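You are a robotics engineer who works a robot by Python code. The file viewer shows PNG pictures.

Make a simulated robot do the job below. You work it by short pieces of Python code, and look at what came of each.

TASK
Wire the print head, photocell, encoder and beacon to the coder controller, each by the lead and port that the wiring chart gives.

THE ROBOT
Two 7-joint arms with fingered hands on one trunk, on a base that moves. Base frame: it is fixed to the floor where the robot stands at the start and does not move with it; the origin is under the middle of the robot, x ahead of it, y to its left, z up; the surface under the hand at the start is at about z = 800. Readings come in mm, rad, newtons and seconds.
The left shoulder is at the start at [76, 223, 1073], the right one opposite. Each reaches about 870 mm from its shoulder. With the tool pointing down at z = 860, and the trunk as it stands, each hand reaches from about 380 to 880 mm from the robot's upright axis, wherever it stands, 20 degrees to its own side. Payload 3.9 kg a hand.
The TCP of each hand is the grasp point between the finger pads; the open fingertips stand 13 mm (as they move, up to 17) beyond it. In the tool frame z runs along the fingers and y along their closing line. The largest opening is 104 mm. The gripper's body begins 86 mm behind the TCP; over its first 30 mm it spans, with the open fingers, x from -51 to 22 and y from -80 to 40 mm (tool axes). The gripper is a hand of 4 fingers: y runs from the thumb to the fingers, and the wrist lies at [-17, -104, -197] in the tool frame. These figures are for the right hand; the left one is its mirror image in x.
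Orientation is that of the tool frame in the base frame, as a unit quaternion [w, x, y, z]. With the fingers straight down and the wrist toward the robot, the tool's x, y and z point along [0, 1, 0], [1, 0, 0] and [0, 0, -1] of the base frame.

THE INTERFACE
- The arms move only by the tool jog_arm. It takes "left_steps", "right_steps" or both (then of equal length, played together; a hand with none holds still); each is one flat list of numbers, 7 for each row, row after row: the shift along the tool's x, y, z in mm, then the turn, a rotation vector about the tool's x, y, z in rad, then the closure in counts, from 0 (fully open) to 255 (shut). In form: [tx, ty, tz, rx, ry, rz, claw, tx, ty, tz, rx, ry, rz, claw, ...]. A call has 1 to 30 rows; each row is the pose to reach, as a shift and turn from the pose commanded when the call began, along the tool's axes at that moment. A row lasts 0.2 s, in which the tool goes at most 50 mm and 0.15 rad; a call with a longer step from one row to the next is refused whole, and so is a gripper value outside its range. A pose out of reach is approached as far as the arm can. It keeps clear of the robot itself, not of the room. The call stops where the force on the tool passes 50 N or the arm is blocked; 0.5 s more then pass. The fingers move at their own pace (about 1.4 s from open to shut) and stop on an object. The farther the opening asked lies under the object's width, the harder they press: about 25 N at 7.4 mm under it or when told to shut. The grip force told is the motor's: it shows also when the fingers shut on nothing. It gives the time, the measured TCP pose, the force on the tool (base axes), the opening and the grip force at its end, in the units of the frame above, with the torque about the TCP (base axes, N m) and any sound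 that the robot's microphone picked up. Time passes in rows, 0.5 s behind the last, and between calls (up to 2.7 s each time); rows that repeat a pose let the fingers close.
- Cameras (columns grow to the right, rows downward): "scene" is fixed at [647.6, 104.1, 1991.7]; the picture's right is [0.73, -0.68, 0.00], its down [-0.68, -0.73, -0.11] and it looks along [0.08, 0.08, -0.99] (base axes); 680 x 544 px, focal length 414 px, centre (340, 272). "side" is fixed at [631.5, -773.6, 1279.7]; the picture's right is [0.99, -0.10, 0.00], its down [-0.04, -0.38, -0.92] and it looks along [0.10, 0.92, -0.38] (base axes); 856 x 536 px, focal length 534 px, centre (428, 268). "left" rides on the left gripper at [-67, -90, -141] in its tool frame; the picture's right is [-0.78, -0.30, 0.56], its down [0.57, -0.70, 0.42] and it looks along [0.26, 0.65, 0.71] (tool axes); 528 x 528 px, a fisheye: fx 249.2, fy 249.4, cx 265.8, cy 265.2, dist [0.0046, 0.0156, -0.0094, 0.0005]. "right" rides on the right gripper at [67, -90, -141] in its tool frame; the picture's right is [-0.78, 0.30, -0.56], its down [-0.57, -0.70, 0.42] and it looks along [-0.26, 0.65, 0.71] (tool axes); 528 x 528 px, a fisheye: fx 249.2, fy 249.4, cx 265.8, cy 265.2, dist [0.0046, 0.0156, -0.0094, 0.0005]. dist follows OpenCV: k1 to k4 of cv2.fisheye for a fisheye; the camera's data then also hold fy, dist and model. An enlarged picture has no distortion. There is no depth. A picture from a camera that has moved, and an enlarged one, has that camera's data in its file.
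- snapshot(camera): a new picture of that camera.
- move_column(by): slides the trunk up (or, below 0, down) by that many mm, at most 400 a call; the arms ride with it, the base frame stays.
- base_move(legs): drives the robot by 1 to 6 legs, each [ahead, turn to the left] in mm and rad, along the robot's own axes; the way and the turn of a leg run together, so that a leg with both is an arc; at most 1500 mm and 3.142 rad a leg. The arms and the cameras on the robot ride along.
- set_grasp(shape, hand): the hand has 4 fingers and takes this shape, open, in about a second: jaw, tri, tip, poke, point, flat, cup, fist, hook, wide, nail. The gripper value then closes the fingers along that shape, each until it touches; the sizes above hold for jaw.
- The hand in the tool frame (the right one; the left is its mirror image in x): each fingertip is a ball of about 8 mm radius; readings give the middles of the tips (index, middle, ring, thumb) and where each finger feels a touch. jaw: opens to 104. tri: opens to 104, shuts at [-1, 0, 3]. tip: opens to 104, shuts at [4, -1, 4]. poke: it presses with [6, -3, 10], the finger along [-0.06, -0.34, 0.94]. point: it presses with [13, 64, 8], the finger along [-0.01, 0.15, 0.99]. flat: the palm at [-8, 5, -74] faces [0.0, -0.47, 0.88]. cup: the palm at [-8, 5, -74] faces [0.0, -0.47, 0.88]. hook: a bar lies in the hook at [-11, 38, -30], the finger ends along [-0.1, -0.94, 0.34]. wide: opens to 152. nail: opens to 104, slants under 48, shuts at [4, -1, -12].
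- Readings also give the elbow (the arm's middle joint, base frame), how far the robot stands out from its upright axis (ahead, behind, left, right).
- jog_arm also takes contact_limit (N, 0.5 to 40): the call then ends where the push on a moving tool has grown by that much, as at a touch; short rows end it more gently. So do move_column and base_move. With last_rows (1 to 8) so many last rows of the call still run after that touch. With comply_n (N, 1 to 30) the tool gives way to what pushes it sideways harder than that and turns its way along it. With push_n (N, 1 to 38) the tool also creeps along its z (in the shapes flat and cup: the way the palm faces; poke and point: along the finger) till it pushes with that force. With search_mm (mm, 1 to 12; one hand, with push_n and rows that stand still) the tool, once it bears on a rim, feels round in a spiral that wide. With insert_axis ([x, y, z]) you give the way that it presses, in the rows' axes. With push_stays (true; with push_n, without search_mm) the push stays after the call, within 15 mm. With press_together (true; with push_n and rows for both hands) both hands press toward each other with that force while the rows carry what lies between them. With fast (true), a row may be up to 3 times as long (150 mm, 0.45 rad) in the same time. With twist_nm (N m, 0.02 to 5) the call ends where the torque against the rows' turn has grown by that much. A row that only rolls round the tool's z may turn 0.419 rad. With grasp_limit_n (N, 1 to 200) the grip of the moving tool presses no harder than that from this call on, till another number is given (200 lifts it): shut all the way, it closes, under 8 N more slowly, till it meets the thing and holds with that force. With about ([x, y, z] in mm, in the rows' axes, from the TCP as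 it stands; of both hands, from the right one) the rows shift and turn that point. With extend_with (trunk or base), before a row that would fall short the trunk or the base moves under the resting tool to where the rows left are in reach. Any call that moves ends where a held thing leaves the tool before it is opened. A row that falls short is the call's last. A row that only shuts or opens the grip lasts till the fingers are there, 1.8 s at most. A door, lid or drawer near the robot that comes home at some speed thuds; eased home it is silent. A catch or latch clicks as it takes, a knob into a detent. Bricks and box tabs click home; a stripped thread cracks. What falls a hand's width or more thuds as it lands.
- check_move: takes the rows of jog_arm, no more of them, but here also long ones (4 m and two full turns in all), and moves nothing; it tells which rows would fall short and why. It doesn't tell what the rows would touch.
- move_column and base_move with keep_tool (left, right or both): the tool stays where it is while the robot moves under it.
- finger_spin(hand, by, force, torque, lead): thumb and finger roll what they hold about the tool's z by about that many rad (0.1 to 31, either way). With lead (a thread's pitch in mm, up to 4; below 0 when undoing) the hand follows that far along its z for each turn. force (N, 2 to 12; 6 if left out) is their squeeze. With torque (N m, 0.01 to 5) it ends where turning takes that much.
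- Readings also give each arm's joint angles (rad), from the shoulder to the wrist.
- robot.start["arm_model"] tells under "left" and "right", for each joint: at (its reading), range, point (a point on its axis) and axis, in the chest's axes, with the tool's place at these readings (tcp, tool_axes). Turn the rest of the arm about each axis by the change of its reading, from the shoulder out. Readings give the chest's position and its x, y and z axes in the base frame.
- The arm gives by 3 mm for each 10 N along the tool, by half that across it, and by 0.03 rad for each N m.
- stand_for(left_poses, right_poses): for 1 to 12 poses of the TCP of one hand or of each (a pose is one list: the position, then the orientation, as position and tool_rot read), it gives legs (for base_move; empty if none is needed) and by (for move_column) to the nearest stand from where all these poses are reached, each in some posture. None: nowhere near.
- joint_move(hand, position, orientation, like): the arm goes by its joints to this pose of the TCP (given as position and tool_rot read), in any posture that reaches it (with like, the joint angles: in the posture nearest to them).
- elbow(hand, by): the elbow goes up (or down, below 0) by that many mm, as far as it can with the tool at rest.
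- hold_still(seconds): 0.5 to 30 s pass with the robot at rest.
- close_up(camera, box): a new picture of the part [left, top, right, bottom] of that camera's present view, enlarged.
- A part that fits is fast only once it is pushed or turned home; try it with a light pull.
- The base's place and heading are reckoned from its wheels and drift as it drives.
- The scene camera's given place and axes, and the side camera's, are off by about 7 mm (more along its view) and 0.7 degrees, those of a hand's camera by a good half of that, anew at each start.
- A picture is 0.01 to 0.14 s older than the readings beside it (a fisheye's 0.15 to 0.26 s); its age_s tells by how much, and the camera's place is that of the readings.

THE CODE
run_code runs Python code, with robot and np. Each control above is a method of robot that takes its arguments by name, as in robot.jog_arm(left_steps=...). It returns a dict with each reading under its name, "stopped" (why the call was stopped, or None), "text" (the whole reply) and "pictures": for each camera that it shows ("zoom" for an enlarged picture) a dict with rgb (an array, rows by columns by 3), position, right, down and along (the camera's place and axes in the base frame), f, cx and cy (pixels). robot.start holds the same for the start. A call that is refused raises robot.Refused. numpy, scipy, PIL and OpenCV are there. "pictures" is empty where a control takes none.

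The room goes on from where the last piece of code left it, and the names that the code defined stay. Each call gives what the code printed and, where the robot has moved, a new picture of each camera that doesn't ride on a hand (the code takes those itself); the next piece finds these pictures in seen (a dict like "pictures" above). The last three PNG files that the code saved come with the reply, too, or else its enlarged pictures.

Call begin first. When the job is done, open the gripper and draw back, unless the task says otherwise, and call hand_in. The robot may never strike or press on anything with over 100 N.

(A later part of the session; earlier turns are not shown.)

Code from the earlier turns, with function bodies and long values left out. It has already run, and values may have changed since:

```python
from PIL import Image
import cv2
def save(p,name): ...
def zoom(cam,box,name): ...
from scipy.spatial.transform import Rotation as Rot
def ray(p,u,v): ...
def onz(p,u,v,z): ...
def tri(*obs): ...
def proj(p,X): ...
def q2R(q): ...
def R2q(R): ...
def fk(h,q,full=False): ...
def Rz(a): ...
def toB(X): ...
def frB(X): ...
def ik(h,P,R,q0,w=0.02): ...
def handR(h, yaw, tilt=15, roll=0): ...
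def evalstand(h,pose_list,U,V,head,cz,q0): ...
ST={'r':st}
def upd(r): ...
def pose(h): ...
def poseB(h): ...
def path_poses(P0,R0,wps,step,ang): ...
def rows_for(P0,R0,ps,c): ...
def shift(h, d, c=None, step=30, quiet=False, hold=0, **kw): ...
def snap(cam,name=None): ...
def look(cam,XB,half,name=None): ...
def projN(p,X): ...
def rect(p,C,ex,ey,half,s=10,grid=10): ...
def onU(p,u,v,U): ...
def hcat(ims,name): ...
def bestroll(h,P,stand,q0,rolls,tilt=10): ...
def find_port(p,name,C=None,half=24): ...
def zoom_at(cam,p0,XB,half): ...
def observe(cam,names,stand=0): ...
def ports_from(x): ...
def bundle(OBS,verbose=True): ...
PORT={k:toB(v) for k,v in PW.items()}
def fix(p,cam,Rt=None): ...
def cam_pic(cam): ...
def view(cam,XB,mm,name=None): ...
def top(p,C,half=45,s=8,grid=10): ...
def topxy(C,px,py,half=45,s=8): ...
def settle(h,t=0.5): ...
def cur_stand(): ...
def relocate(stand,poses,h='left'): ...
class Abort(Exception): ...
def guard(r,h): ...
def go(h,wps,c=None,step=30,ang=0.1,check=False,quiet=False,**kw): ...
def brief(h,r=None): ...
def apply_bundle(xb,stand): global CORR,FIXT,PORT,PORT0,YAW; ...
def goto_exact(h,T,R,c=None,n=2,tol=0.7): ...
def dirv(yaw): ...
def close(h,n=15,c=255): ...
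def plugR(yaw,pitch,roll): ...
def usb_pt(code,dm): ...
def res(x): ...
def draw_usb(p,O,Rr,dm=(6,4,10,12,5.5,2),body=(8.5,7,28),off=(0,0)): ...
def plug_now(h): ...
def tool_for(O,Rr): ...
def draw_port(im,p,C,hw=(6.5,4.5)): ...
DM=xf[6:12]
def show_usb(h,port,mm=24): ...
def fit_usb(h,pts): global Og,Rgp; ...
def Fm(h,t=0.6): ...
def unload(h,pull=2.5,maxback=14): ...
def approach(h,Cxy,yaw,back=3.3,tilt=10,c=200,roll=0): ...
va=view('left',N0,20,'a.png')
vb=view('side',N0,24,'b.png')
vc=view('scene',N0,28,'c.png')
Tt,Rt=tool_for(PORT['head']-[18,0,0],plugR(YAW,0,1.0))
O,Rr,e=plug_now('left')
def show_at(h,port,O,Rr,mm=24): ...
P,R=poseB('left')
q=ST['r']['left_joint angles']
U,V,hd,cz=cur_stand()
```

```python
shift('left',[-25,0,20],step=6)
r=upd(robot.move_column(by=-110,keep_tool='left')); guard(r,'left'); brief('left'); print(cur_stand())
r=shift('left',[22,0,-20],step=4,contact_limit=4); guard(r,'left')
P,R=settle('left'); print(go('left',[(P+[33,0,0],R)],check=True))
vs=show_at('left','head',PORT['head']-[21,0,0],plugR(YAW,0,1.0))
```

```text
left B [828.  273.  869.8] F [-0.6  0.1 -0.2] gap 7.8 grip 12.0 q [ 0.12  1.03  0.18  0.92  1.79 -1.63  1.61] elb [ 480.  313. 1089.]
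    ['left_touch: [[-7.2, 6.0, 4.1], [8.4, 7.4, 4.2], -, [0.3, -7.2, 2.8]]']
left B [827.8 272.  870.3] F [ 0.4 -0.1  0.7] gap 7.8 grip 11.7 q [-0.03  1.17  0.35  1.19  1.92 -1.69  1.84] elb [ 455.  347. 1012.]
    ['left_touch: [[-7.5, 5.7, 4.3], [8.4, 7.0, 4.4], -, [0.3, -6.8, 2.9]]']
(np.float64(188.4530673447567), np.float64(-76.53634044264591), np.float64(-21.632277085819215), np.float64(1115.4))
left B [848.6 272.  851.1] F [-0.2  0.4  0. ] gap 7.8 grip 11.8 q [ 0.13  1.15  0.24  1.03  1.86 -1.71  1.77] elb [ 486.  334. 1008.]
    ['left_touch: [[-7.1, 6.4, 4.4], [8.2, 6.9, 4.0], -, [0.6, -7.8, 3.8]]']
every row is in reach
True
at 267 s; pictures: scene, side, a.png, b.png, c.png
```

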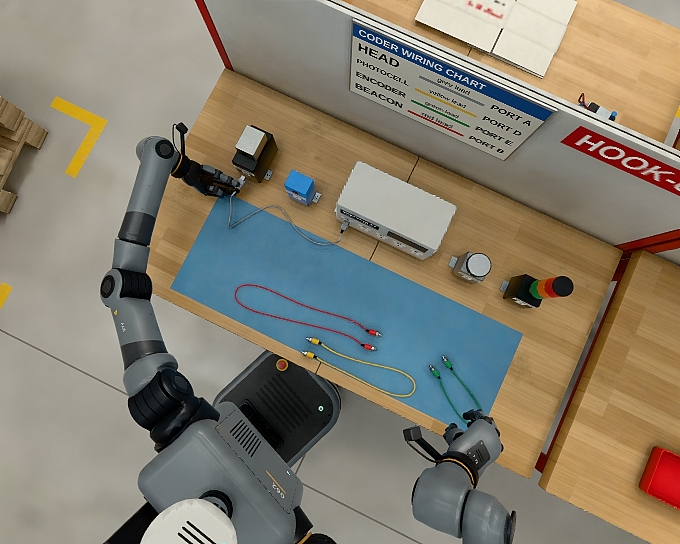

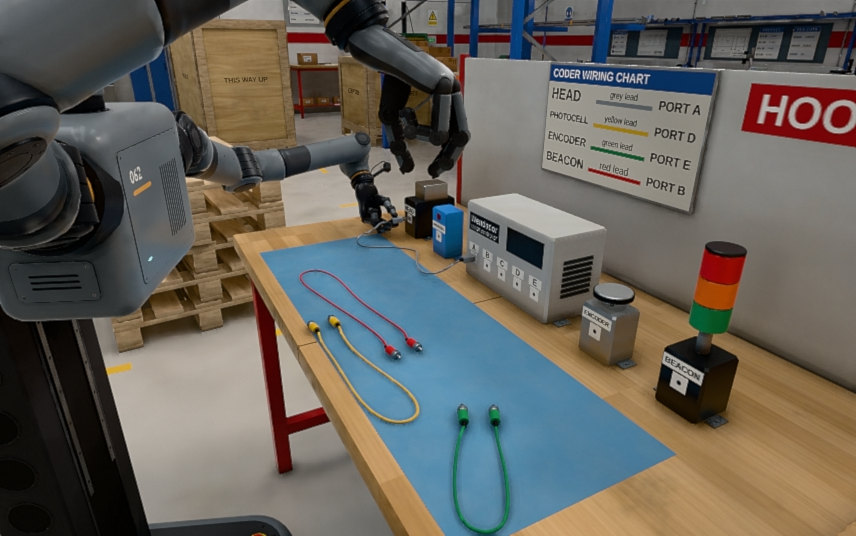

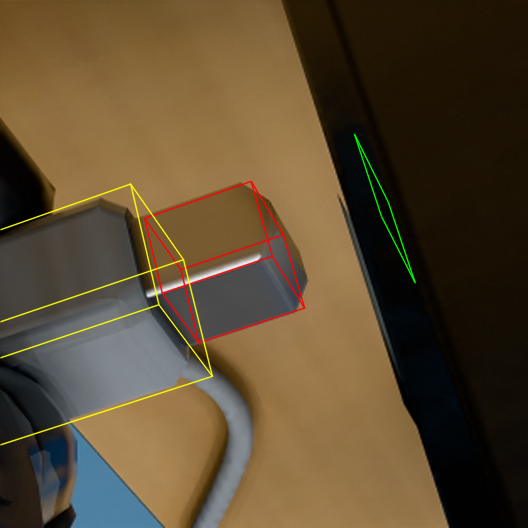

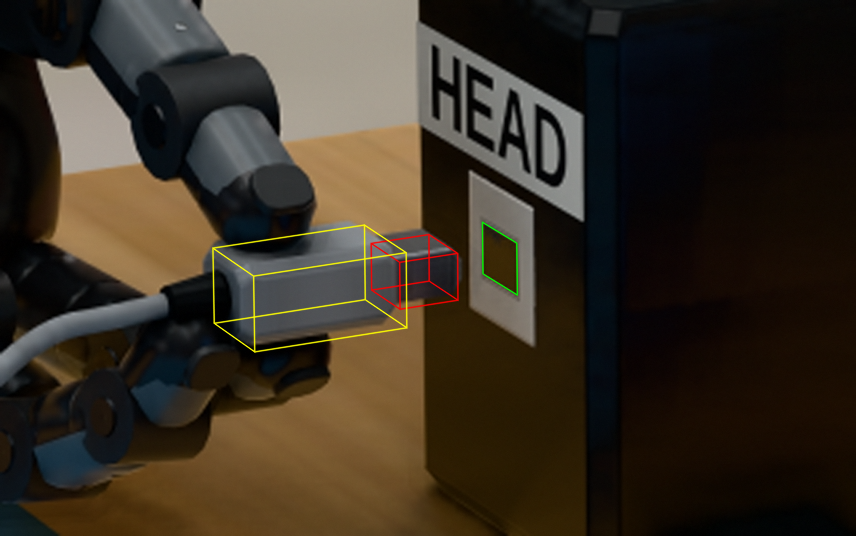

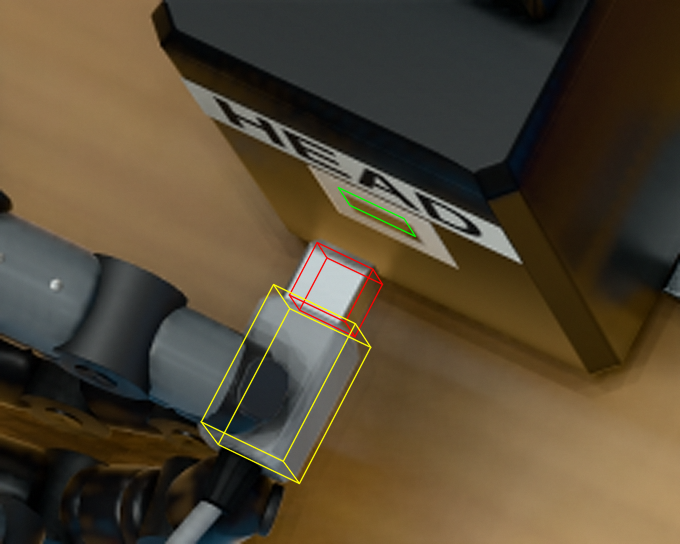

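```python
def push_in(h,first,n=10,stepmm=2.0,fmax=17):
    r=shift(h,[first,0,0],step=0.75,contact_limit=6,quiet=True); guard(r,h); brief(h)
    if r['stopped']: return False
    for i in range(n):
        r=shift(h,[stepmm,0,0],step=0.7,quiet=True,contact_limit=10); guard(r,h); F=toB(r[h+'_contact_force'])
        heard=[l for l in r['text'].split('\n') if 'heard' in l]
        print(i,toB(r[h+'_position']).round(1),F.round(1),r[h+'_grip_force'],heard)
        if any('snap' in l or 'click' in l for l in heard): return True
        if r['stopped'] or F[0]<-fmax: return False
    return False
shift('left',[4,-0.3,-0.7],step=2,quiet=True)
ok=push_in('left',9,n=3)
brief('left')
v=view('side',PORT['head']-[12,0,0],22,'b.png'); v=view('scene',PORT['head']-[12,0,0],28,'c.png')
```

```text
left B [859.3 271.7 849.2] F [-2.   0.6 -1.3] gap 6.8 grip 17.0 q [ 0.2   1.14  0.21  0.96  1.83 -1.72  1.75] elb [ 499.  322. 1010.]
    ["stopped in row 12 (left hand): the force on the tool changed by as much as was asked; the commanded pose now lies on the row's line, as far along as the tool got", 'left_touch: [[-6.8, 6.3, 4.4], [7.8, 6.8, 4.6], -, [0.4, -7.6, 3.6]]']
left B [859.3 271.7 849.2] F [-2.   0.6 -1.3] gap 6.8 grip 17.0 q [ 0.2   1.14  0.21  0.96  1.83 -1.72  1.75] elb [ 499.  322. 1010.]
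    ["stopped in row 12 (left hand): the force on the tool changed by as much as was asked; the commanded pose now lies on the row's line, as far along as the tool got", 'left_touch: [[-6.8, 6.3, 4.4], [7.8, 6.8, 4.6], -, [0.4, -7.6, 3.6]]']
left B [859.3 271.7 849.2] F [-2.   0.6 -1.3] gap 6.8 grip 17.0 q [ 0.2   1.14  0.21  0.96  1.83 -1.72  1.75] elb [ 499.  322. 1010.]
    ["stopped in row 12 (left hand): the force on the tool changed by as much as was asked; the commanded pose now lies on the row's line, as far along as the tool got", 'left_touch: [[-6.8, 6.3, 4.4], [7.8, 6.8, 4.6], -, [0.4, -7.6, 3.6]]']
at 271 s; pictures: scene, side, b.png, c.png
```

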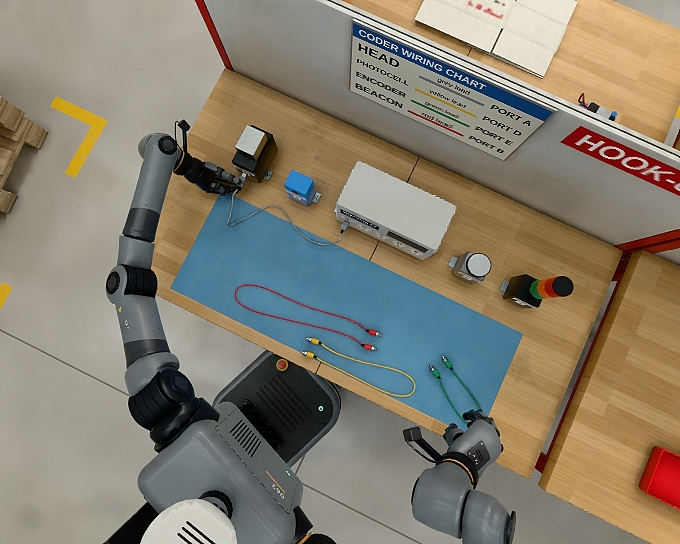

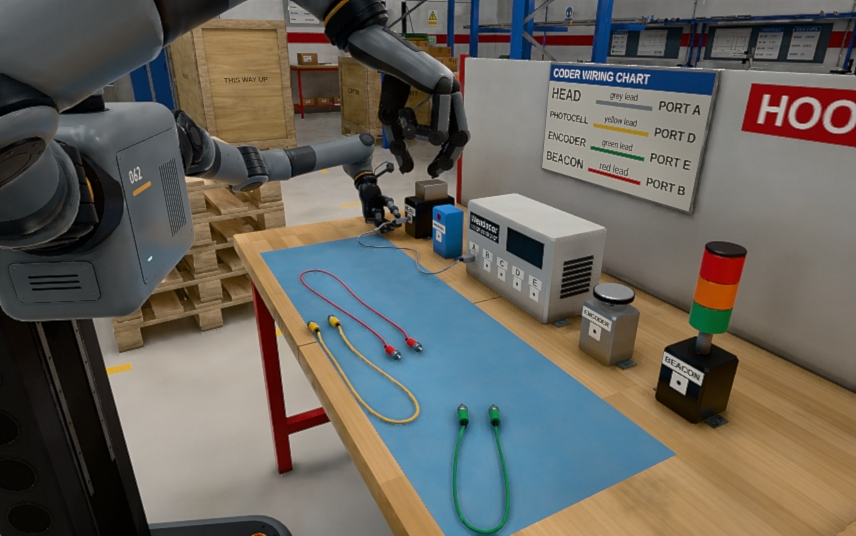

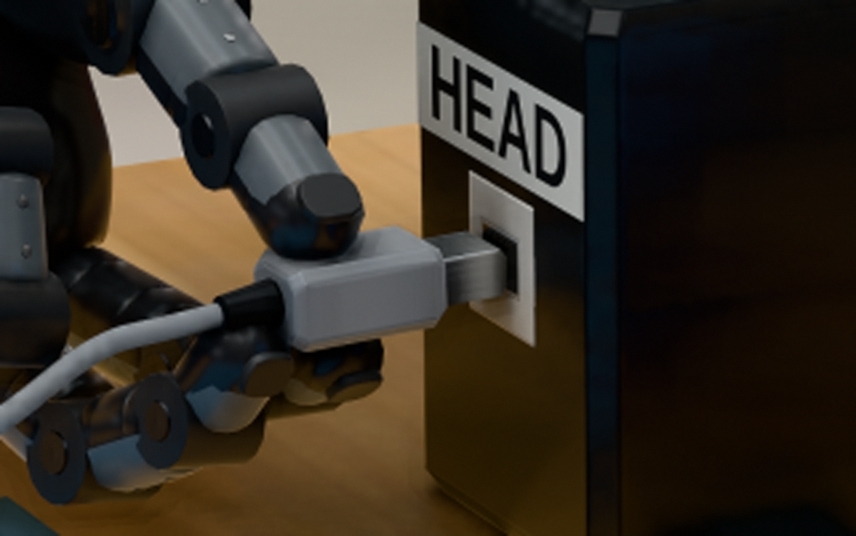

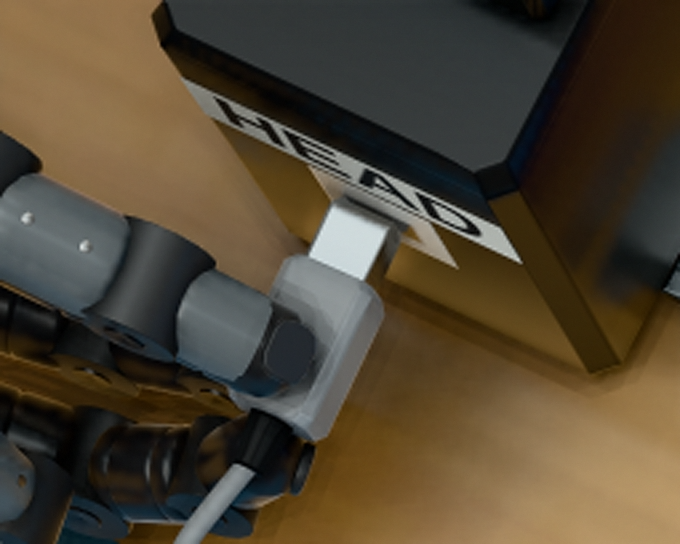

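```python
O=PORT['head']-[12.5,0,0]; Rr=plugR(YAW,0,0)
ims=[]
for cam in('side','scene'):
    p=view(cam,O+[8,0,0],18)
    q=dict(p); k=2; q['rgb']=cv2.resize(p['rgb'],None,fx=k,fy=k,interpolation=cv2.INTER_CUBIC); q['f']=p['f']*k; q['cx']=(p['cx']+.5)*k-.5; q['cy']=(p['cy']+.5)*k-.5
    H,W=q['rgb'].shape[:2]; sl=(slice(H//2-250,H//2+250),slice(W//2-320,W//2+320))
    ims.append([q['rgb'][sl],draw_port(draw_usb(q,O,Rr,DM,body=(8,6.5,27.5)),q,PORT['head'])[sl]]); print(q['f']/np.linalg.norm(frB(O)-p['position']))
hcat(ims[0],'a.png'); hcat(ims[1],'b.png')
```

```text
12.014111215237016
10.802050661990405
at 271 s; pictures: a.png, b.png
```

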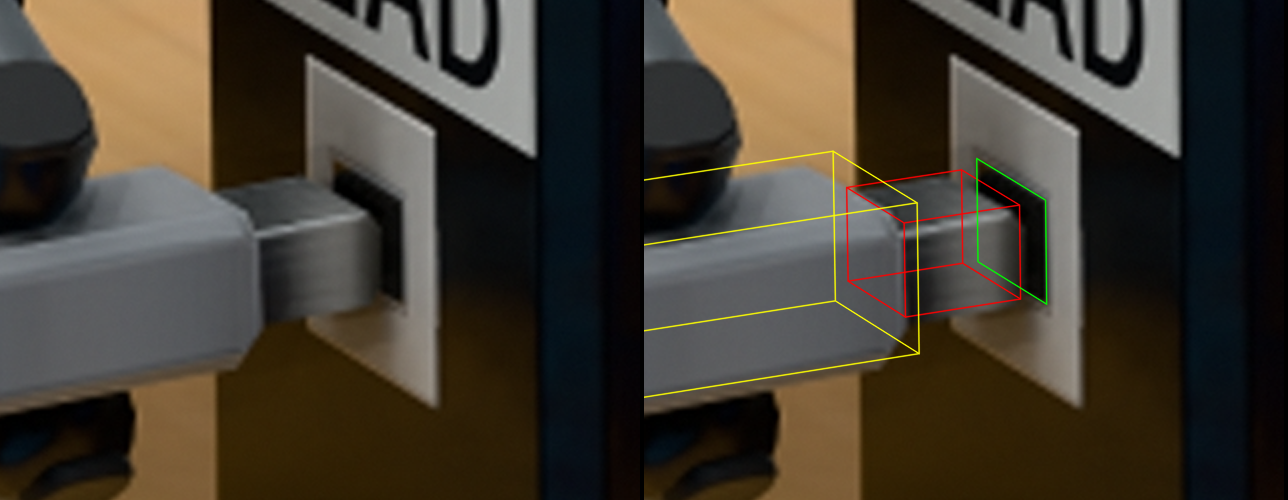

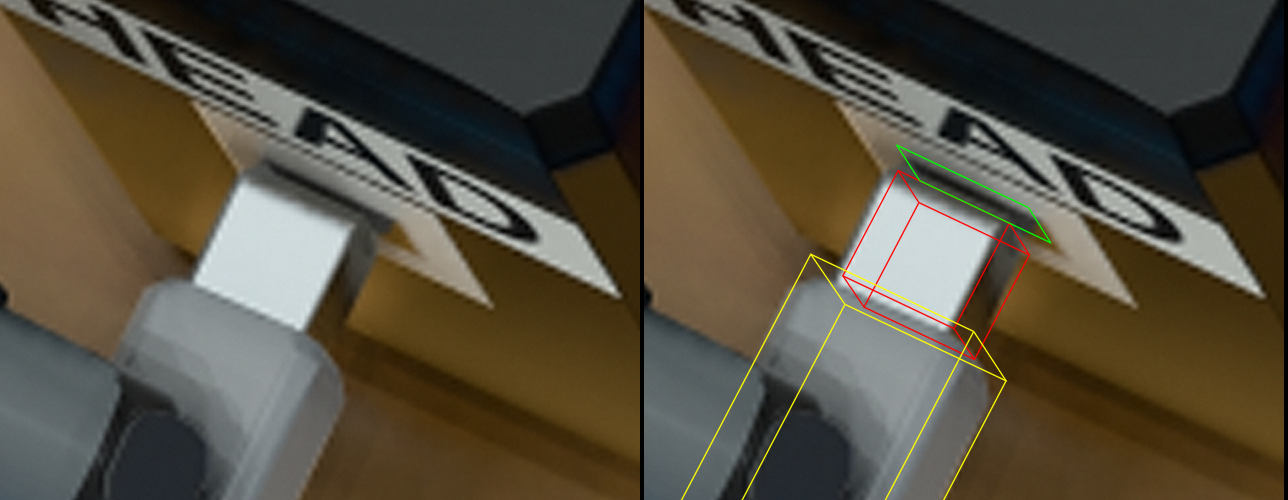

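```python
shift('left',[-3,0,0],step=1.5,quiet=True)
shift('left',[0,-1.2,0.5],step=2,quiet=True)
ok=push_in('left',6,n=2)
v=view('side',PORT['head']-[12,0,0],22,'b.png'); v=view('scene',PORT['head']-[12,0,0],28,'c.png')
```

```text
left B [861.6 270.3 848.6] F [-3.7 -1.7 -0.8] gap 6.7 grip 17.4 q [ 0.22  1.14  0.2   0.95  1.83 -1.72  1.75] elb [ 502.  321. 1011.]
    ['left_touch: [[-6.7, 6.4, 4.4], [8.1, 6.1, 5.1], -, [0.2, -7.4, 3.4]]']
0 [862.4 270.9 848.9] [-3.   0.1 -0.4] 16.8 []
1 [865.7 271.4 850.9] [-4.5 -0.6 -1.4] 16.8 []
at 276 s; pictures: scene, side, b.png, c.png
```

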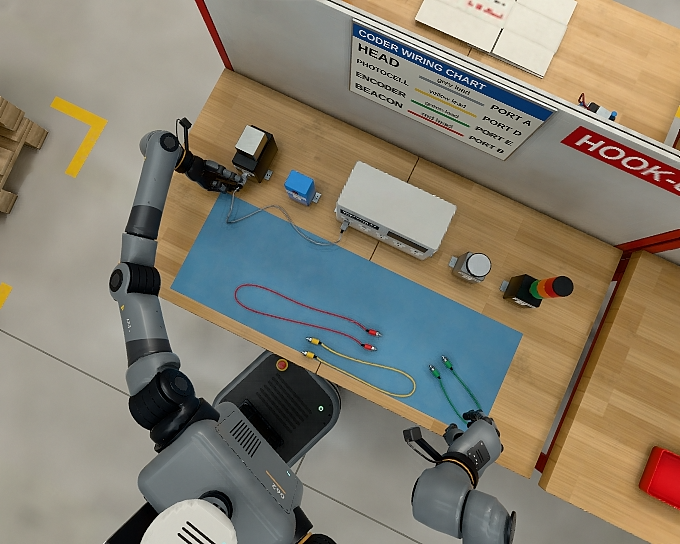

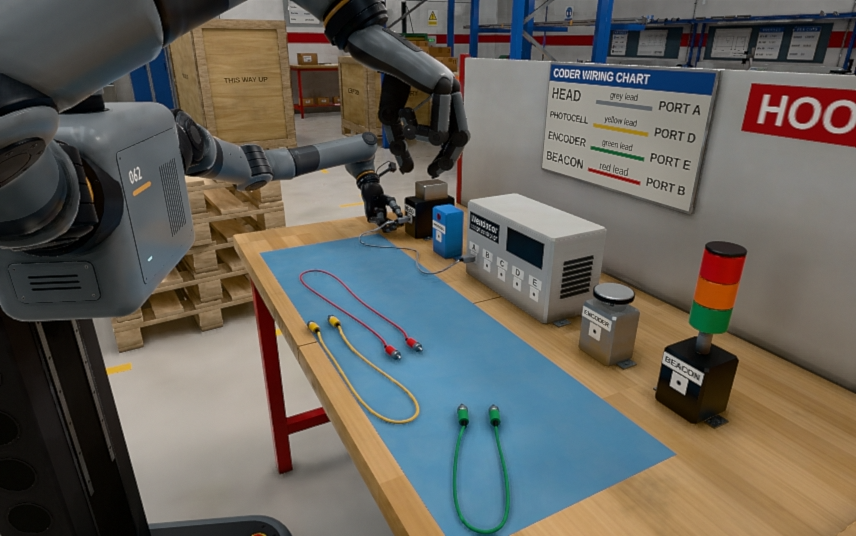

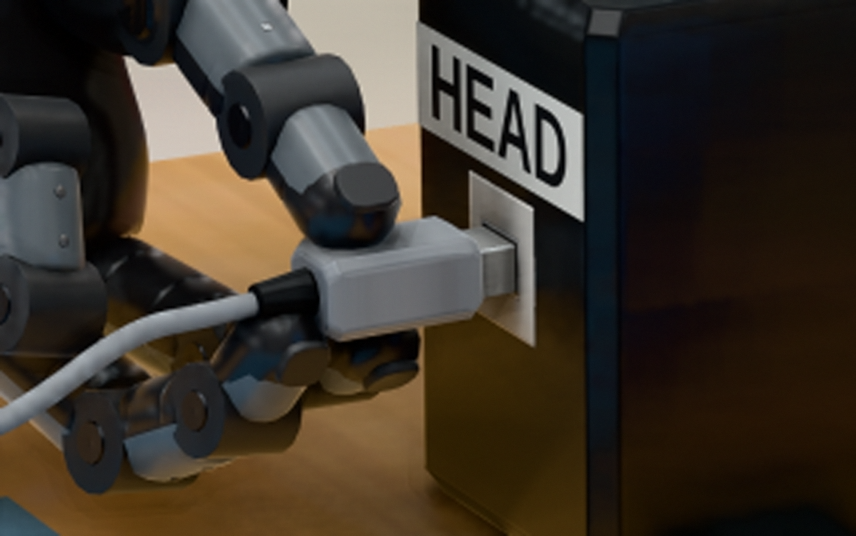

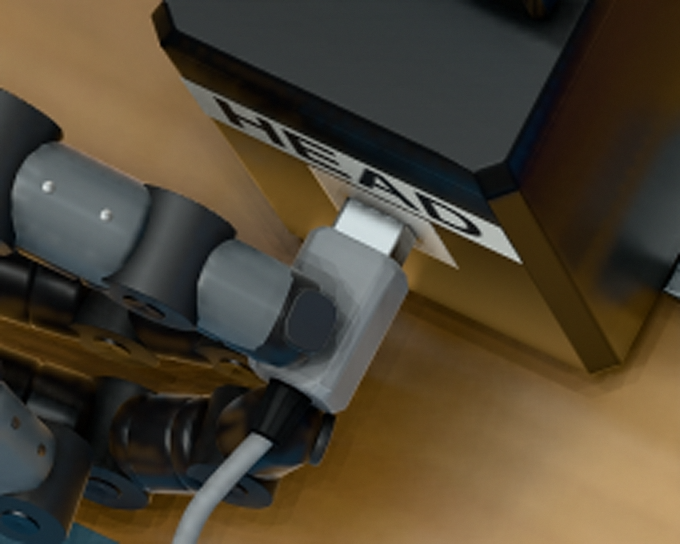

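```python
ok=push_in('left',2,n=7); print(ok)
if ok:
    for i in range(2): r=shift('left',[1.5,0,0],step=0.5,contact_limit=8)
v=view('side',PORT['head']-[12,0,0],22,'b.png'); v=view('scene',PORT['head']-[12,0,0],28,'c.png')
```

```text
left B [866.1 270.9 848.5] F [-6.9 -0.5 -1. ] gap 6.7 grip 17.2 q [ 0.27  1.13  0.18  0.9   1.81 -1.73  1.73] elb [ 511.  312. 1010.]
    ['left_touch: [[-7.3, 6.2, 4.3], [8.8, 7.2, 5.5], -, [1.0, -6.7, 2.5]]']
0 [866.9 270.5 848. ] [-7.6 -0.6 -0.2] 16.7 []
1 [868.5 270.8 848.3] [-11.9  -0.8  -0.6] 16.6 []
2 [868.7 272.6 848.9] [-13.4   0.2  -0.1] 16.9 []
3 [872.7 271.6 850.2] [-11.6  -0.4  -0.7] 17.1 ['heard: snap']
True
left B [873.  271.5 850.1] F [-15.1   0.1   0.2] gap 6.7 grip 16.6 q [ 0.35  1.13  0.14  0.82  1.78 -1.75  1.7 ] elb [ 525.  309. 1019.]
    ['left_touch: [[-7.0, 6.3, 4.8], [8.3, 8.1, 4.1], -, [0.6, -6.7, 3.5]]']
left B [873.5 270.9 849. ] F [-18.8  -0.5   0.5] gap 6.7 grip 16.8 q [ 0.36  1.13  0.14  0.81  1.77 -1.76  1.7 ] elb [ 524.  305. 1015.]
    ['left_touch: [[-7.3, 5.8, 3.5], [7.5, 8.0, 3.8], -, [1.3, -6.3, 2.7]]']
at 282 s; pictures: scene, side, b.png, c.png
```

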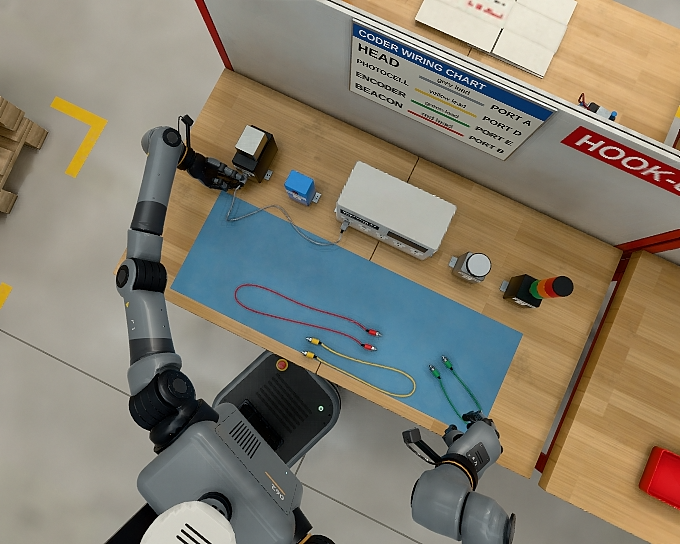

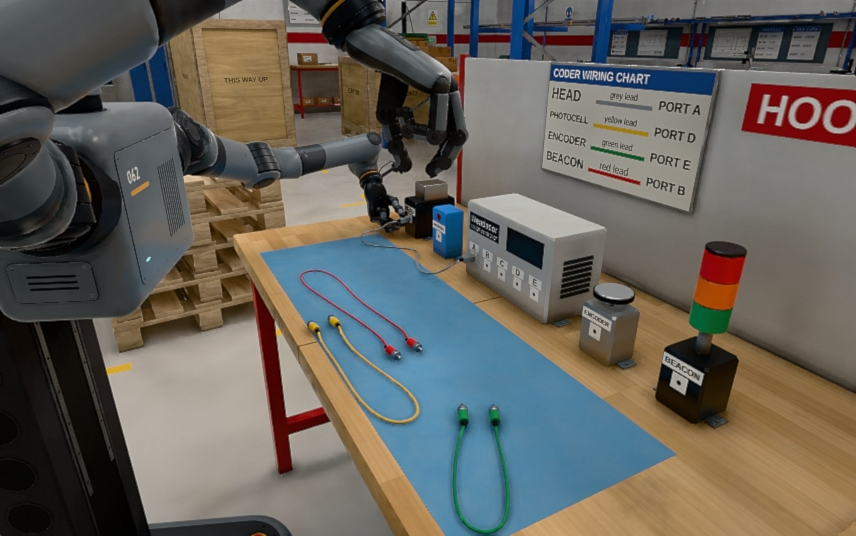

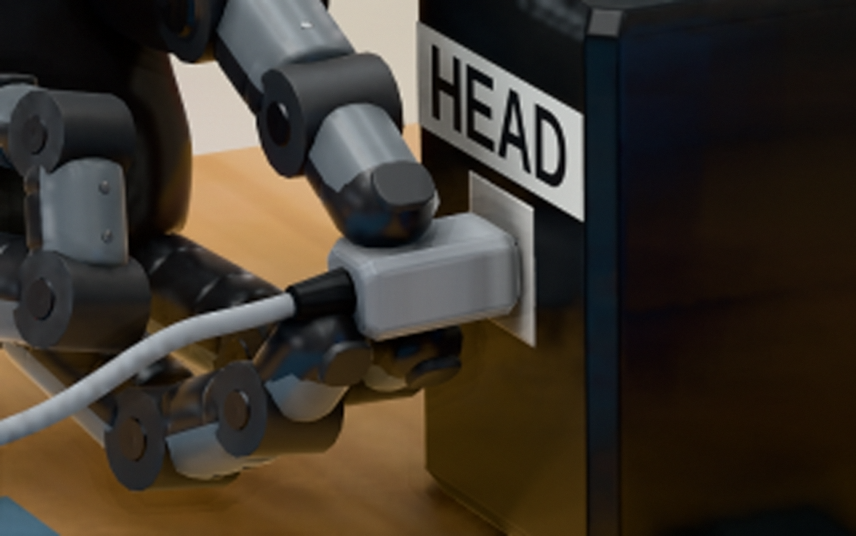

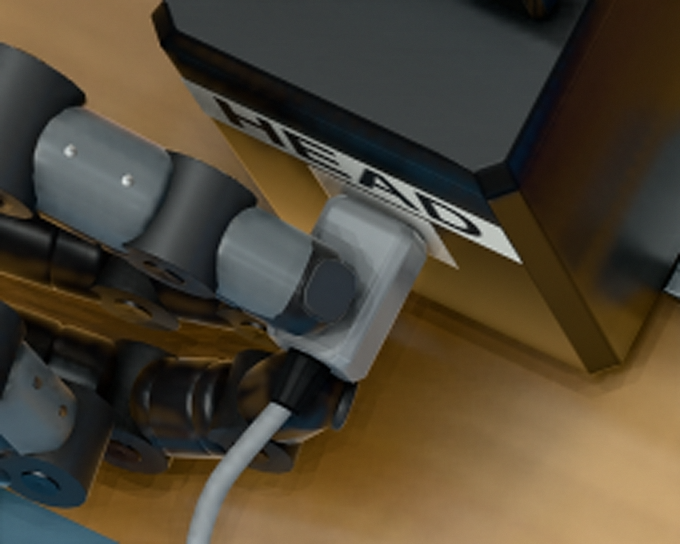

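```python
F=unload('left',pull=2,maxback=20)
shift('left',[1.5,0,0],quiet=True); print(Fm('left'))
r=shift('left',[0,0,1],c=212,hold=3); print(r['left_fingertips'])
r=shift('left',[-3,28,2],step=3,contact_limit=4); guard(r,'left')
if not r['stopped']:
    r=shift('left',[-5,8,25],step=4,contact_limit=6)
    r=shift('left',[-40,15,60],step=15); guard(r,'left')
    r=upd(robot.move_column(by=110)); guard(r,'left')
v=view('side',PORT['head']-[12,0,0],30,'b.png'); v=view('scene',[740,50,800],330,'c.png')
```

```text
back 0 F [-17.8  -1.2   0. ] []
  back 3.0 F [-11.2   0.1  -1.1] []
  back 6.0 F [-4.9 -0.5  0.4] []
  back 8.2 F [-1.3 -0.  -0.1] []
  back 9.4 F [1.7 1.  0.7] []
  back 10.1 F [4.8 0.2 0.1] []
[ 1.54 -0.4   1.18]
left B [870.6 269.7 851.5] F [-0.3  0.7  0.7] gap 17.5 grip 0.0 q [ 0.28  1.13  0.18  0.89  1.8  -1.73  1.74] elb [ 511.  314. 1013.]
[[-7.7, 16.6, 3.9], [11.5, 16.6, 3.8], [29.9, -7.4, -54.5], [-0.1, -18.0, 4.2]]
left B [867.2 298.5 853.9] F [-0.5  0.3 -0.4] gap 17.9 grip 0.1 q [ 0.38  1.15  0.14  0.71  1.76 -1.79  1.63] elb [ 531.  305. 1026.]
left B [862.1 308.2 878.5] F [1.3 0.2 0.2] gap 17.9 grip 0.1 q [ 0.35  1.19  0.18  0.76  1.79 -1.83  1.67] elb [ 523.  314. 1036.]
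left B [822.9 320.  938.3] F [ 0.   0.6 -0.9] gap 17.9 grip 0.0 q [ 0.01  1.28  0.43  1.06  1.96 -1.85  1.83] elb [ 465.  356. 1046.]
at 300 s; pictures: scene, side, b.png, c.png
```

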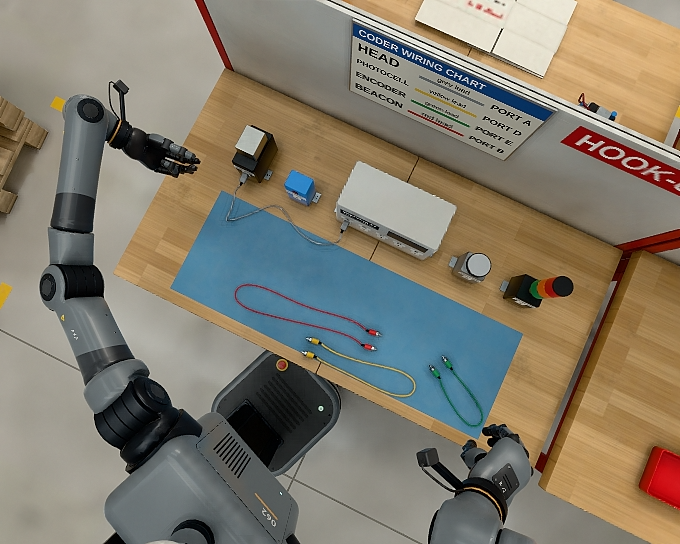

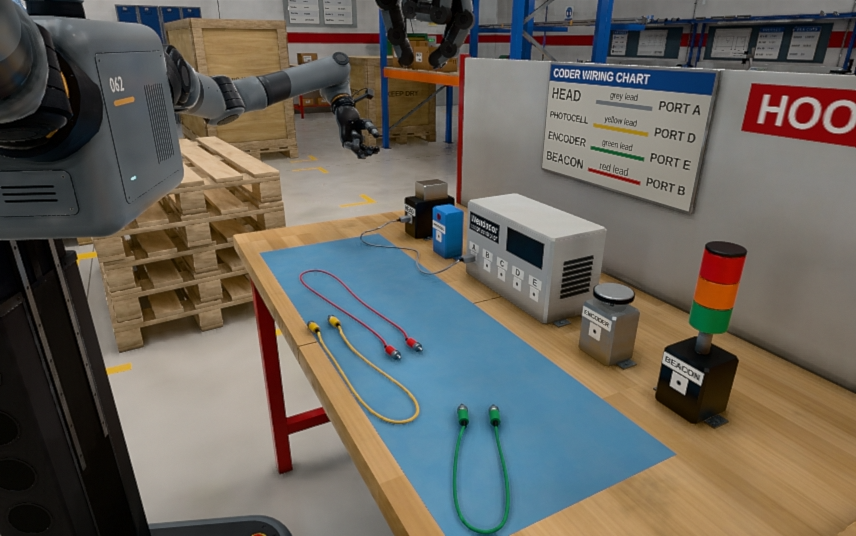

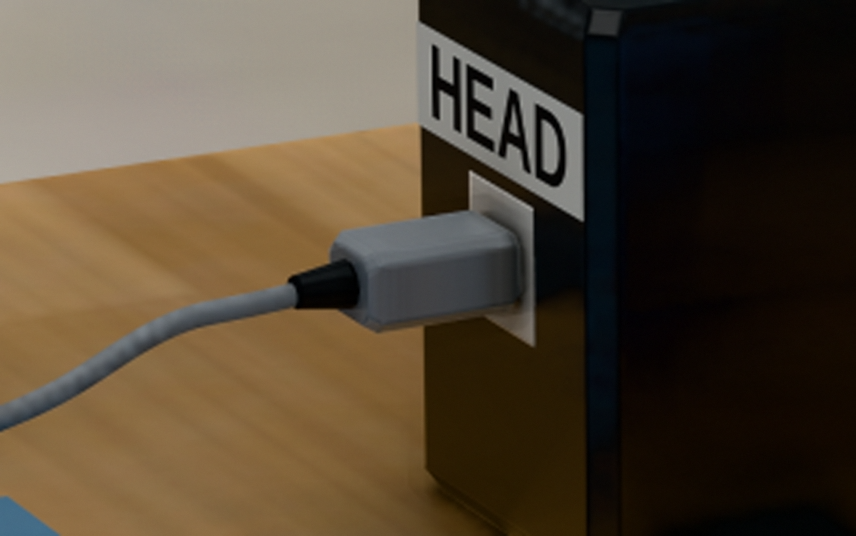

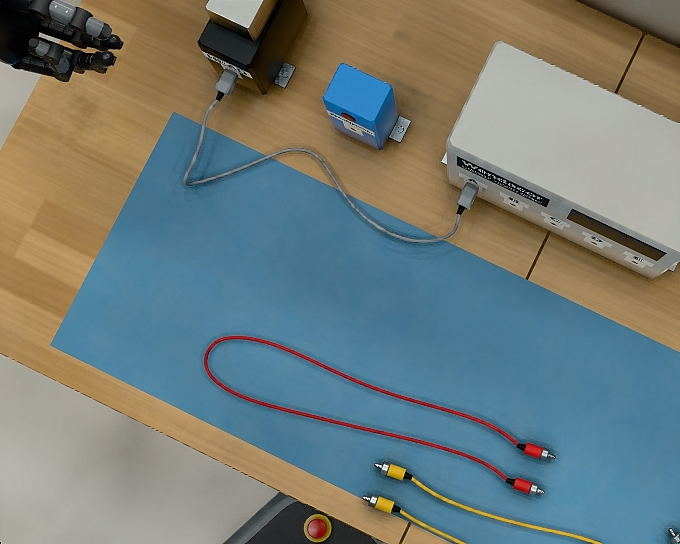

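```python
wp=[([700,350,1080],handR('left',-60,5,-40)),([560,350,1130],handR('left',-115,0,0))]
if go('left',wp,check=True): go('left',wp)
qR=ST['r']['right_joint angles']; print(qR)
def seq_y(ro):
    return [([553,-113,880],handR('right',96,8)),([553,-113,815],handR('right',96,8)),([700,-150,920],handR('right',45,8,ro/2)),([880,-208,850],handR('right',0,8,ro)),([513,-117,815],handR('right',96,8)),([700,0,920],handR('right',45,8,ro/2)),([880,105,850],handR('right',0,8,ro/2))]
for stand in [cur_stand(),(188,-76,10,1225),(188,-76,30,1225),(150,100,0,1225),(150,100,20,1225)]:
    print(np.round(stand))
    for o in evalstand('right',seq_y(30),*stand,qR): print('  ',o[0],'%.0f %.2f %.2f'%o[1:4],o[4].round())
```

```text
every row is in reach
left B [ 560.4  347.8 1129.5] F [-0.1  1.   0. ] gap 17.9 grip 0.0 q [-0.79  0.66  1.52  2.37  1.75 -1.74 -0.25] elb [ 218.  338. 1092.]
[1.749, 1.557, -1.065, 1.939, -1.618, 1.676, -2.066]
[ 188.  -78.  -22. 1227.]
   [ 1.61  0.54 -1.76  2.08 -2.46  0.99 -1.32] 0 0.00 0.40 [ 446. -452. 1266.]
   [ 1.45  0.46 -1.81  1.97 -2.63  0.98 -1.31] 0 0.00 0.23 [ 447. -448. 1209.]
   [ 1.7   0.39 -1.7   1.41 -1.78  1.16 -1.21] 0 0.00 0.79 [ 466. -406. 1279.]
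   [ 1.46 -0.15 -2.56  0.11 -0.5   0.98 -1.35] 10 0.17 0.00 [ 467. -295. 1152.]
   [ 1.51  0.44 -1.89  2.09 -2.69  1.05 -1.14] 0 0.00 0.17 [ 454. -438. 1224.]
   [ 1.77 -0.07 -1.65  1.02 -1.7   1.24 -1.17] 0 0.00 0.33 [ 480. -275. 1257.]
   [ 1.35 -0.4  -1.21  0.34 -2.27  0.73 -0.81] 67 0.73 0.00 [ 447. -213. 1148.]
[ 188  -76   10 1225]
   [ 1.45  1.14 -1.85  2.49 -2.66  1.23 -1.04] 0 0.00 0.02 [ 557. -433. 1267.]
   [ 1.28  1.02 -1.89  2.35 -2.85  1.22 -0.99] 0 0.00 0.01 [ 566. -419. 1217.]
   [ 1.46  1.2  -1.64  1.96 -1.96  1.28 -0.94] 0 0.00 0.55 [ 549. -442. 1281.]
   [ 1.23  0.92 -1.51  1.03 -1.63  1.17 -0.91] 0 0.00 0.84 [ 577. -394. 1201.]
   [ 1.87  0.31 -2.37  2.36 -2.7   1.23 -0.13] 0 0.00 0.15 [ 585. -186. 1307.]
   [ 1.67  0.69 -1.76  1.63 -1.78  1.29 -0.78] 0 0.00 0.72 [ 601. -296. 1293.]
   [ 1.36 -0.13 -0.47  0.14 -2.86  1.26 -0.82] 13 0.25 0.00 [ 547. -115. 1174.]
[ 188  -76   30 1225]
   [-0.58  1.32  0.04  2.51 -2.43  1.07 -1.88] 11 0.24 0.00 [ 439. -508. 1165.]
   [-0.09  1.43 -0.65  2.51 -2.86  1.18 -1.42] 2 0.10 0.00 [ 509. -476. 1164.]
   [ 0.67  1.75 -0.96  2.23 -2.01  1.3  -0.93] 0 0.00 0.29 [ 556. -446. 1278.]
   [ 0.86  1.48 -1.3   1.38 -1.62  1.08 -0.83] 0 0.00 0.92 [ 601. -404. 1229.]
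   [ 1.82  0.06 -2.57  2.46 -2.61  1.39  0.47] 0 0.00 0.00 [ 564.    1. 1265.]
   [ 1.68  1.18 -1.91  1.96 -1.82  1.26 -0.61] 0 0.00 0.56 [ 649. -282. 1319.]
   [ 1.36  0.38 -1.62  0.4  -1.65  1.47 -0.66] 0 0.00 0.37 [ 627.  -89. 1179.]
[ 150  100    0 1225]
   [ 0.09  1.57 -0.51  2.3  -2.34  0.72 -2.12] 0 0.00 0.21 [ 256. -412. 1213.]
   [ 0.06  1.4  -0.63  2.18 -2.53  0.69 -2.14] 0 0.00 0.33 [ 255. -404. 1159.]
   [ 1.26  1.36 -1.46  1.77 -1.93  1.12 -1.47] 0 0.00 0.74 [ 400. -360. 1262.]
   [ 1.22  0.61 -1.44  0.28 -1.5   1.16 -1.58] 0 0.00 0.25 [ 508. -204. 1167.]
   [-0.12  1.45 -0.52  2.29 -2.62  0.67 -2.06] 0 0.00 0.22 [ 228. -409. 1175.]
   [ 1.51  0.97 -1.64  1.69 -1.9   1.22 -1.15] 0 0.00 0.79 [ 485. -271. 1272.]
   [ 1.34 -0.05 -0.48  0.14 -2.86  1.24 -1.05] 9 0.18 0.00 [ 506.  -22. 1174.]
[ 150  100   20 1225]
   [ 1.35  2.28 -2.14  2.51 -2.71  0.46 -1.68] 0 0.00 0.00 [ 310. -352. 1326.]
   [-0.96  1.1   0.25  2.27 -2.51  0.59 -2.37] 0 0.00 0.19 [ 223. -367. 1167.]
   [-0.57  2.05  0.1   1.92 -1.74  0.84 -1.4 ] 0 0.00 0.52 [ 422. -317. 1340.]
   [ 0.82  1.31 -1.16  0.9  -1.56  1.11 -1.36] 0 0.00 0.87 [ 522. -269. 1193.]
   [ 1.6   2.16 -2.57  2.4  -2.86  0.43 -1.6 ] 6 0.12 0.00 [ 342. -356. 1303.]
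   [ 1.19  1.52 -1.43  2.01 -1.98  1.25 -1.07] 0 0.00 0.51 [ 510. -282. 1274.]
   [ 1.35  0.6  -1.65  0.64 -1.68  1.37 -0.79] 0 0.00 0.61 [ 595.  -49. 1194.]
at 306 s; pictures: scene, side
```

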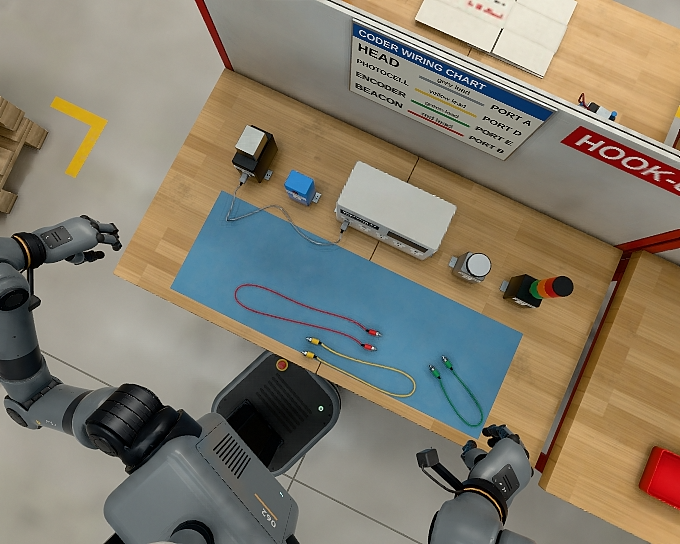

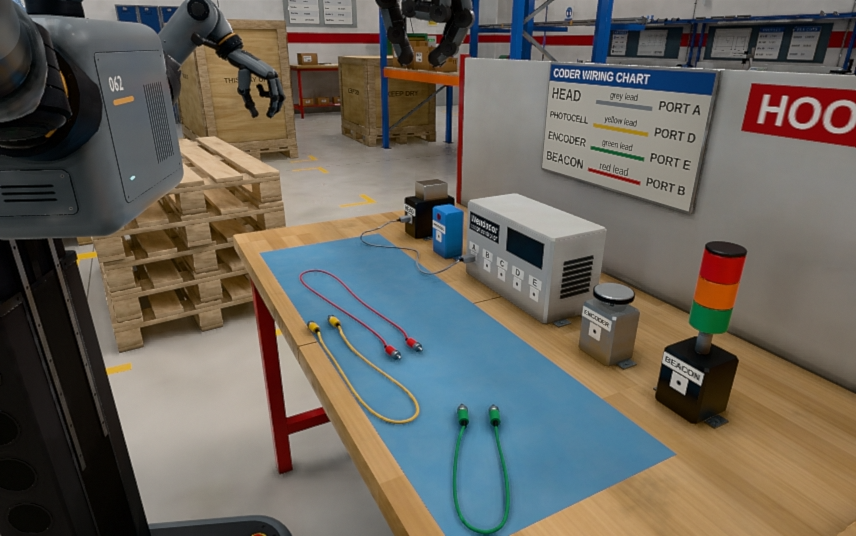

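```python
qpick=np.array([1.45,0.46,-1.81,1.97,-2.63,0.98,-1.31]); qins=np.array([1.23,0.92,-1.51,1.03,-1.63,1.17,-0.91])
def marg(h,P,R,stand,q0):
    o=evalstand(h,[(P,R)],*stand,q0)[0]
    return (o[3] if o[1]<1 and o[2]<0.01 else -1),o
for U,V,hd in [(188,-76,0),(188,-76,10),(188,-76,20),(120,-50,10),(120,-50,25),(150,20,10),(150,20,25)]:
  for cz in (1150,1250):
    s_=(U,V,hd,cz)
    a=[marg('right',[553,-113,815],handR('right',96,8),s_,qpick)[0],marg('right',[513,-117,815],handR('right',96,8),s_,qpick)[0]]
    b=[marg('right',[885,-208,850],handR('right',0,8,ro),s_,qins)[0] for ro in (20,50)]
    c=[marg('right',[885,105,850],handR('right',0,8,ro),s_,qins)[0] for ro in (20,45,70)]
    print(s_,np.array(a),np.array(b),np.array(c))
```

```text
(188, -76, 0, 1150) [0.13 0.05] [0.65 0.85] [-1.   -1.    0.23]
(188, -76, 0, 1250) [0.03 0.09] [0.53 0.61] [-1 -1 -1]
(188, -76, 10, 1150) [0.01 0.  ] [0.65 0.9 ] [-1.    0.32  0.67]
(188, -76, 10, 1250) [0.   0.13] [0.78 0.9 ] [-1.   -1.    0.29]
(188, -76, 20, 1150) [-1 -1] [0.66 0.95] [-1.    0.77  0.97]
(188, -76, 20, 1250) [0.   0.06] [0.8  1.08] [-1.    0.52  0.7 ]
(120, -50, 10, 1150) [0.14 0.02] [0.55 0.57] [-1 -1 -1]
(120, -50, 10, 1250) [0.03 0.  ] [0.16 0.2 ] [-1 -1 -1]
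(120, -50, 25, 1150) [-1 -1] [0.69 0.89] [-1.    0.5   0.71]
(120, -50, 25, 1250) [-1 -1] [0.78 0.72] [-1.   -1.    0.36]
(150, 20, 10, 1150) [ 0.02 -1.  ] [0.7  0.77] [-1.    0.45  0.63]
(150, 20, 10, 1250) [0.04 0.  ] [0.64 0.5 ] [-1.   -1.    0.25]
(150, 20, 25, 1150) [-1 -1] [0.73 0.92] [0.57 0.86 1.04]
(150, 20, 25, 1250) [0.04 0.02] [0.88 0.84] [0.39 0.76 0.79]
at 306 s; pictures: none, as the robot has not moved
```

```python
wp=[([600,-300,1050],handR('right',70,8)),([560,-140,900],handR('right',96,8))]
if go('right',wp,check=True): go('right',wp,c=200)
SAMP={'left':[],'right':[]}
for i in range(8):
    shift('right',[0,3*(-1)**i,-3],quiet=True); shift('left',[0,3*(-1)**i,0],quiet=True)
    for h in('right','left'):
        p=snap(h); P,R=pose(h); Rc=np.array([p['right'],p['down'],p['along']]).T
        SAMP[h].append((R.T@(p['position']-P),R.T@Rc))
        if h=='right': print(toB(P),toB(p['position']),SAMP[h][-1][0])
for h in SAMP: print(h,np.mean([s[0] for s in SAMP[h]],0),np.std([s[0] for s in SAMP[h]],0))
```

```text
every row is in reach
right B [ 560.8 -139.9  897.8] F [ 0.5  0.1 -0.8] gap 22.0 grip 0.0 q [ 1.28  0.74 -1.47  2.15 -2.47  1.09 -1.69] elb [ 391. -516. 1195.]
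[ 560.65 -137.65  896.7 ] [ 465.77 -101.   1045.7 ] [  67.6   -89.85 -141.08]
[ 559.12 -140.38  892.8 ] [ 465.95 -103.23 1043.9 ] [  67.82  -88.19 -143.23]
[ 559.57 -136.03  889.6 ] [ 465.55 -101.56 1039.4 ] [  66.13  -88.98 -142.05]
[ 561.11 -139.99  886.8 ] [ 465.13 -103.66 1035.9 ] [  68.24  -90.46 -141.15]
[ 560.33 -135.48  883.1 ] [ 466.06 -101.88 1033.9 ] [  65.6   -89.07 -143.24]
[ 559.46 -139.    882.2 ] [ 465.13 -103.66 1031.9 ] [  67.17  -88.93 -141.9 ]
[ 559.46 -136.85  878.8 ] [ 464.67 -101.32 1028.1 ] [  66.95  -89.47 -141.6 ]
[ 559.49 -139.99  875.3 ] [ 465.3  -104.05 1024.9 ] [  67.32  -88.68 -141.94]
left [ -66.82  -89.26 -140.1 ] [0.91 0.81 0.91]
right [  67.1   -89.2  -142.02] [0.81 0.66 0.78]
at 320 s; pictures: scene, side
```

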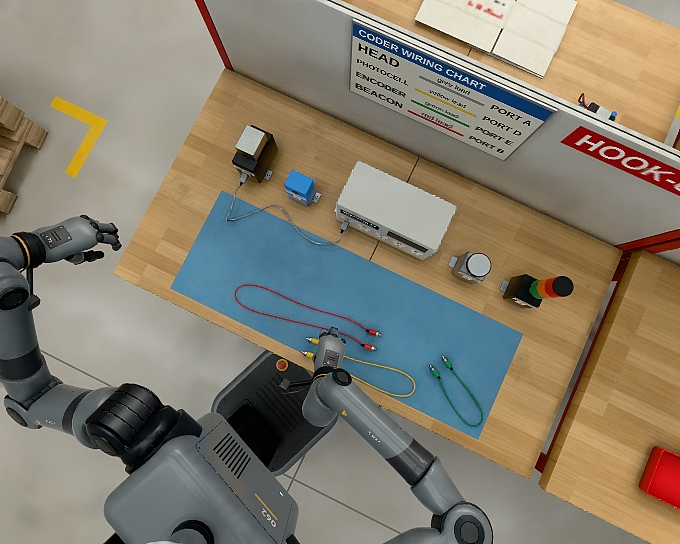

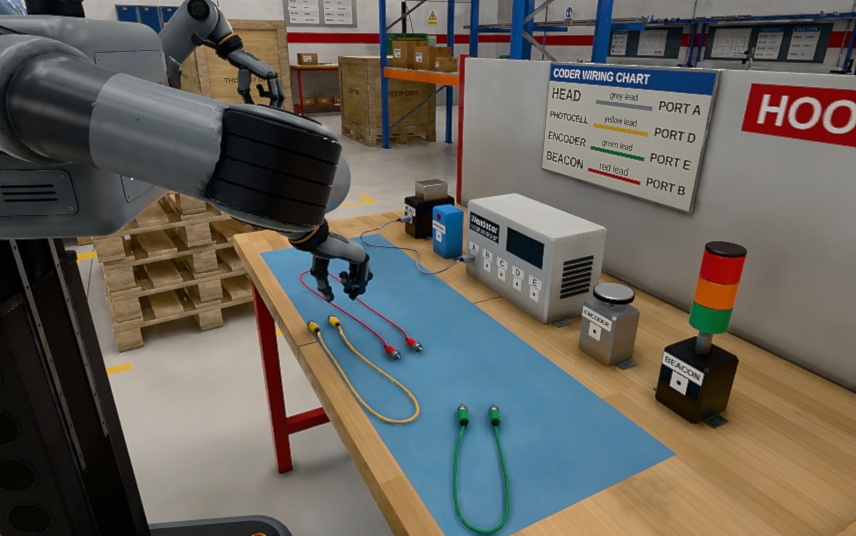

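```python
MOUNT={h:(np.array([67 if h=='right' else -67,-89.5,-141.]),Rot.from_matrix([s[1] for s in SAMP[h]]).mean().as_matrix()) for h in SAMP}
def sync(h):
    p=snap(h); Rc=Rot.from_matrix(np.array([p['right'],p['down'],p['along']]).T).as_matrix()
    R=Rc@MOUNT[h][1].T; P=p['position']-R@MOUNT[h][0]
    ST['r']=dict(ST['r']); ST['r'][h+'_position']=list(P); ST['r'][h+'_tool_rot']=R2q(R)
    return poseB(h)
print(poseB('right')[0],sync('right')[0])
C=[545,-115,807.5]
g1=view('right',C,65); g2=view('scene',C,55)
hcat([top(g1,C,45,8),top(g2,C,45,8)],'a.png')
```

```text
[ 559.49 -139.99  875.3 ] [ 560.31 -139.5   876.25]
at 320 s; pictures: a.png
```

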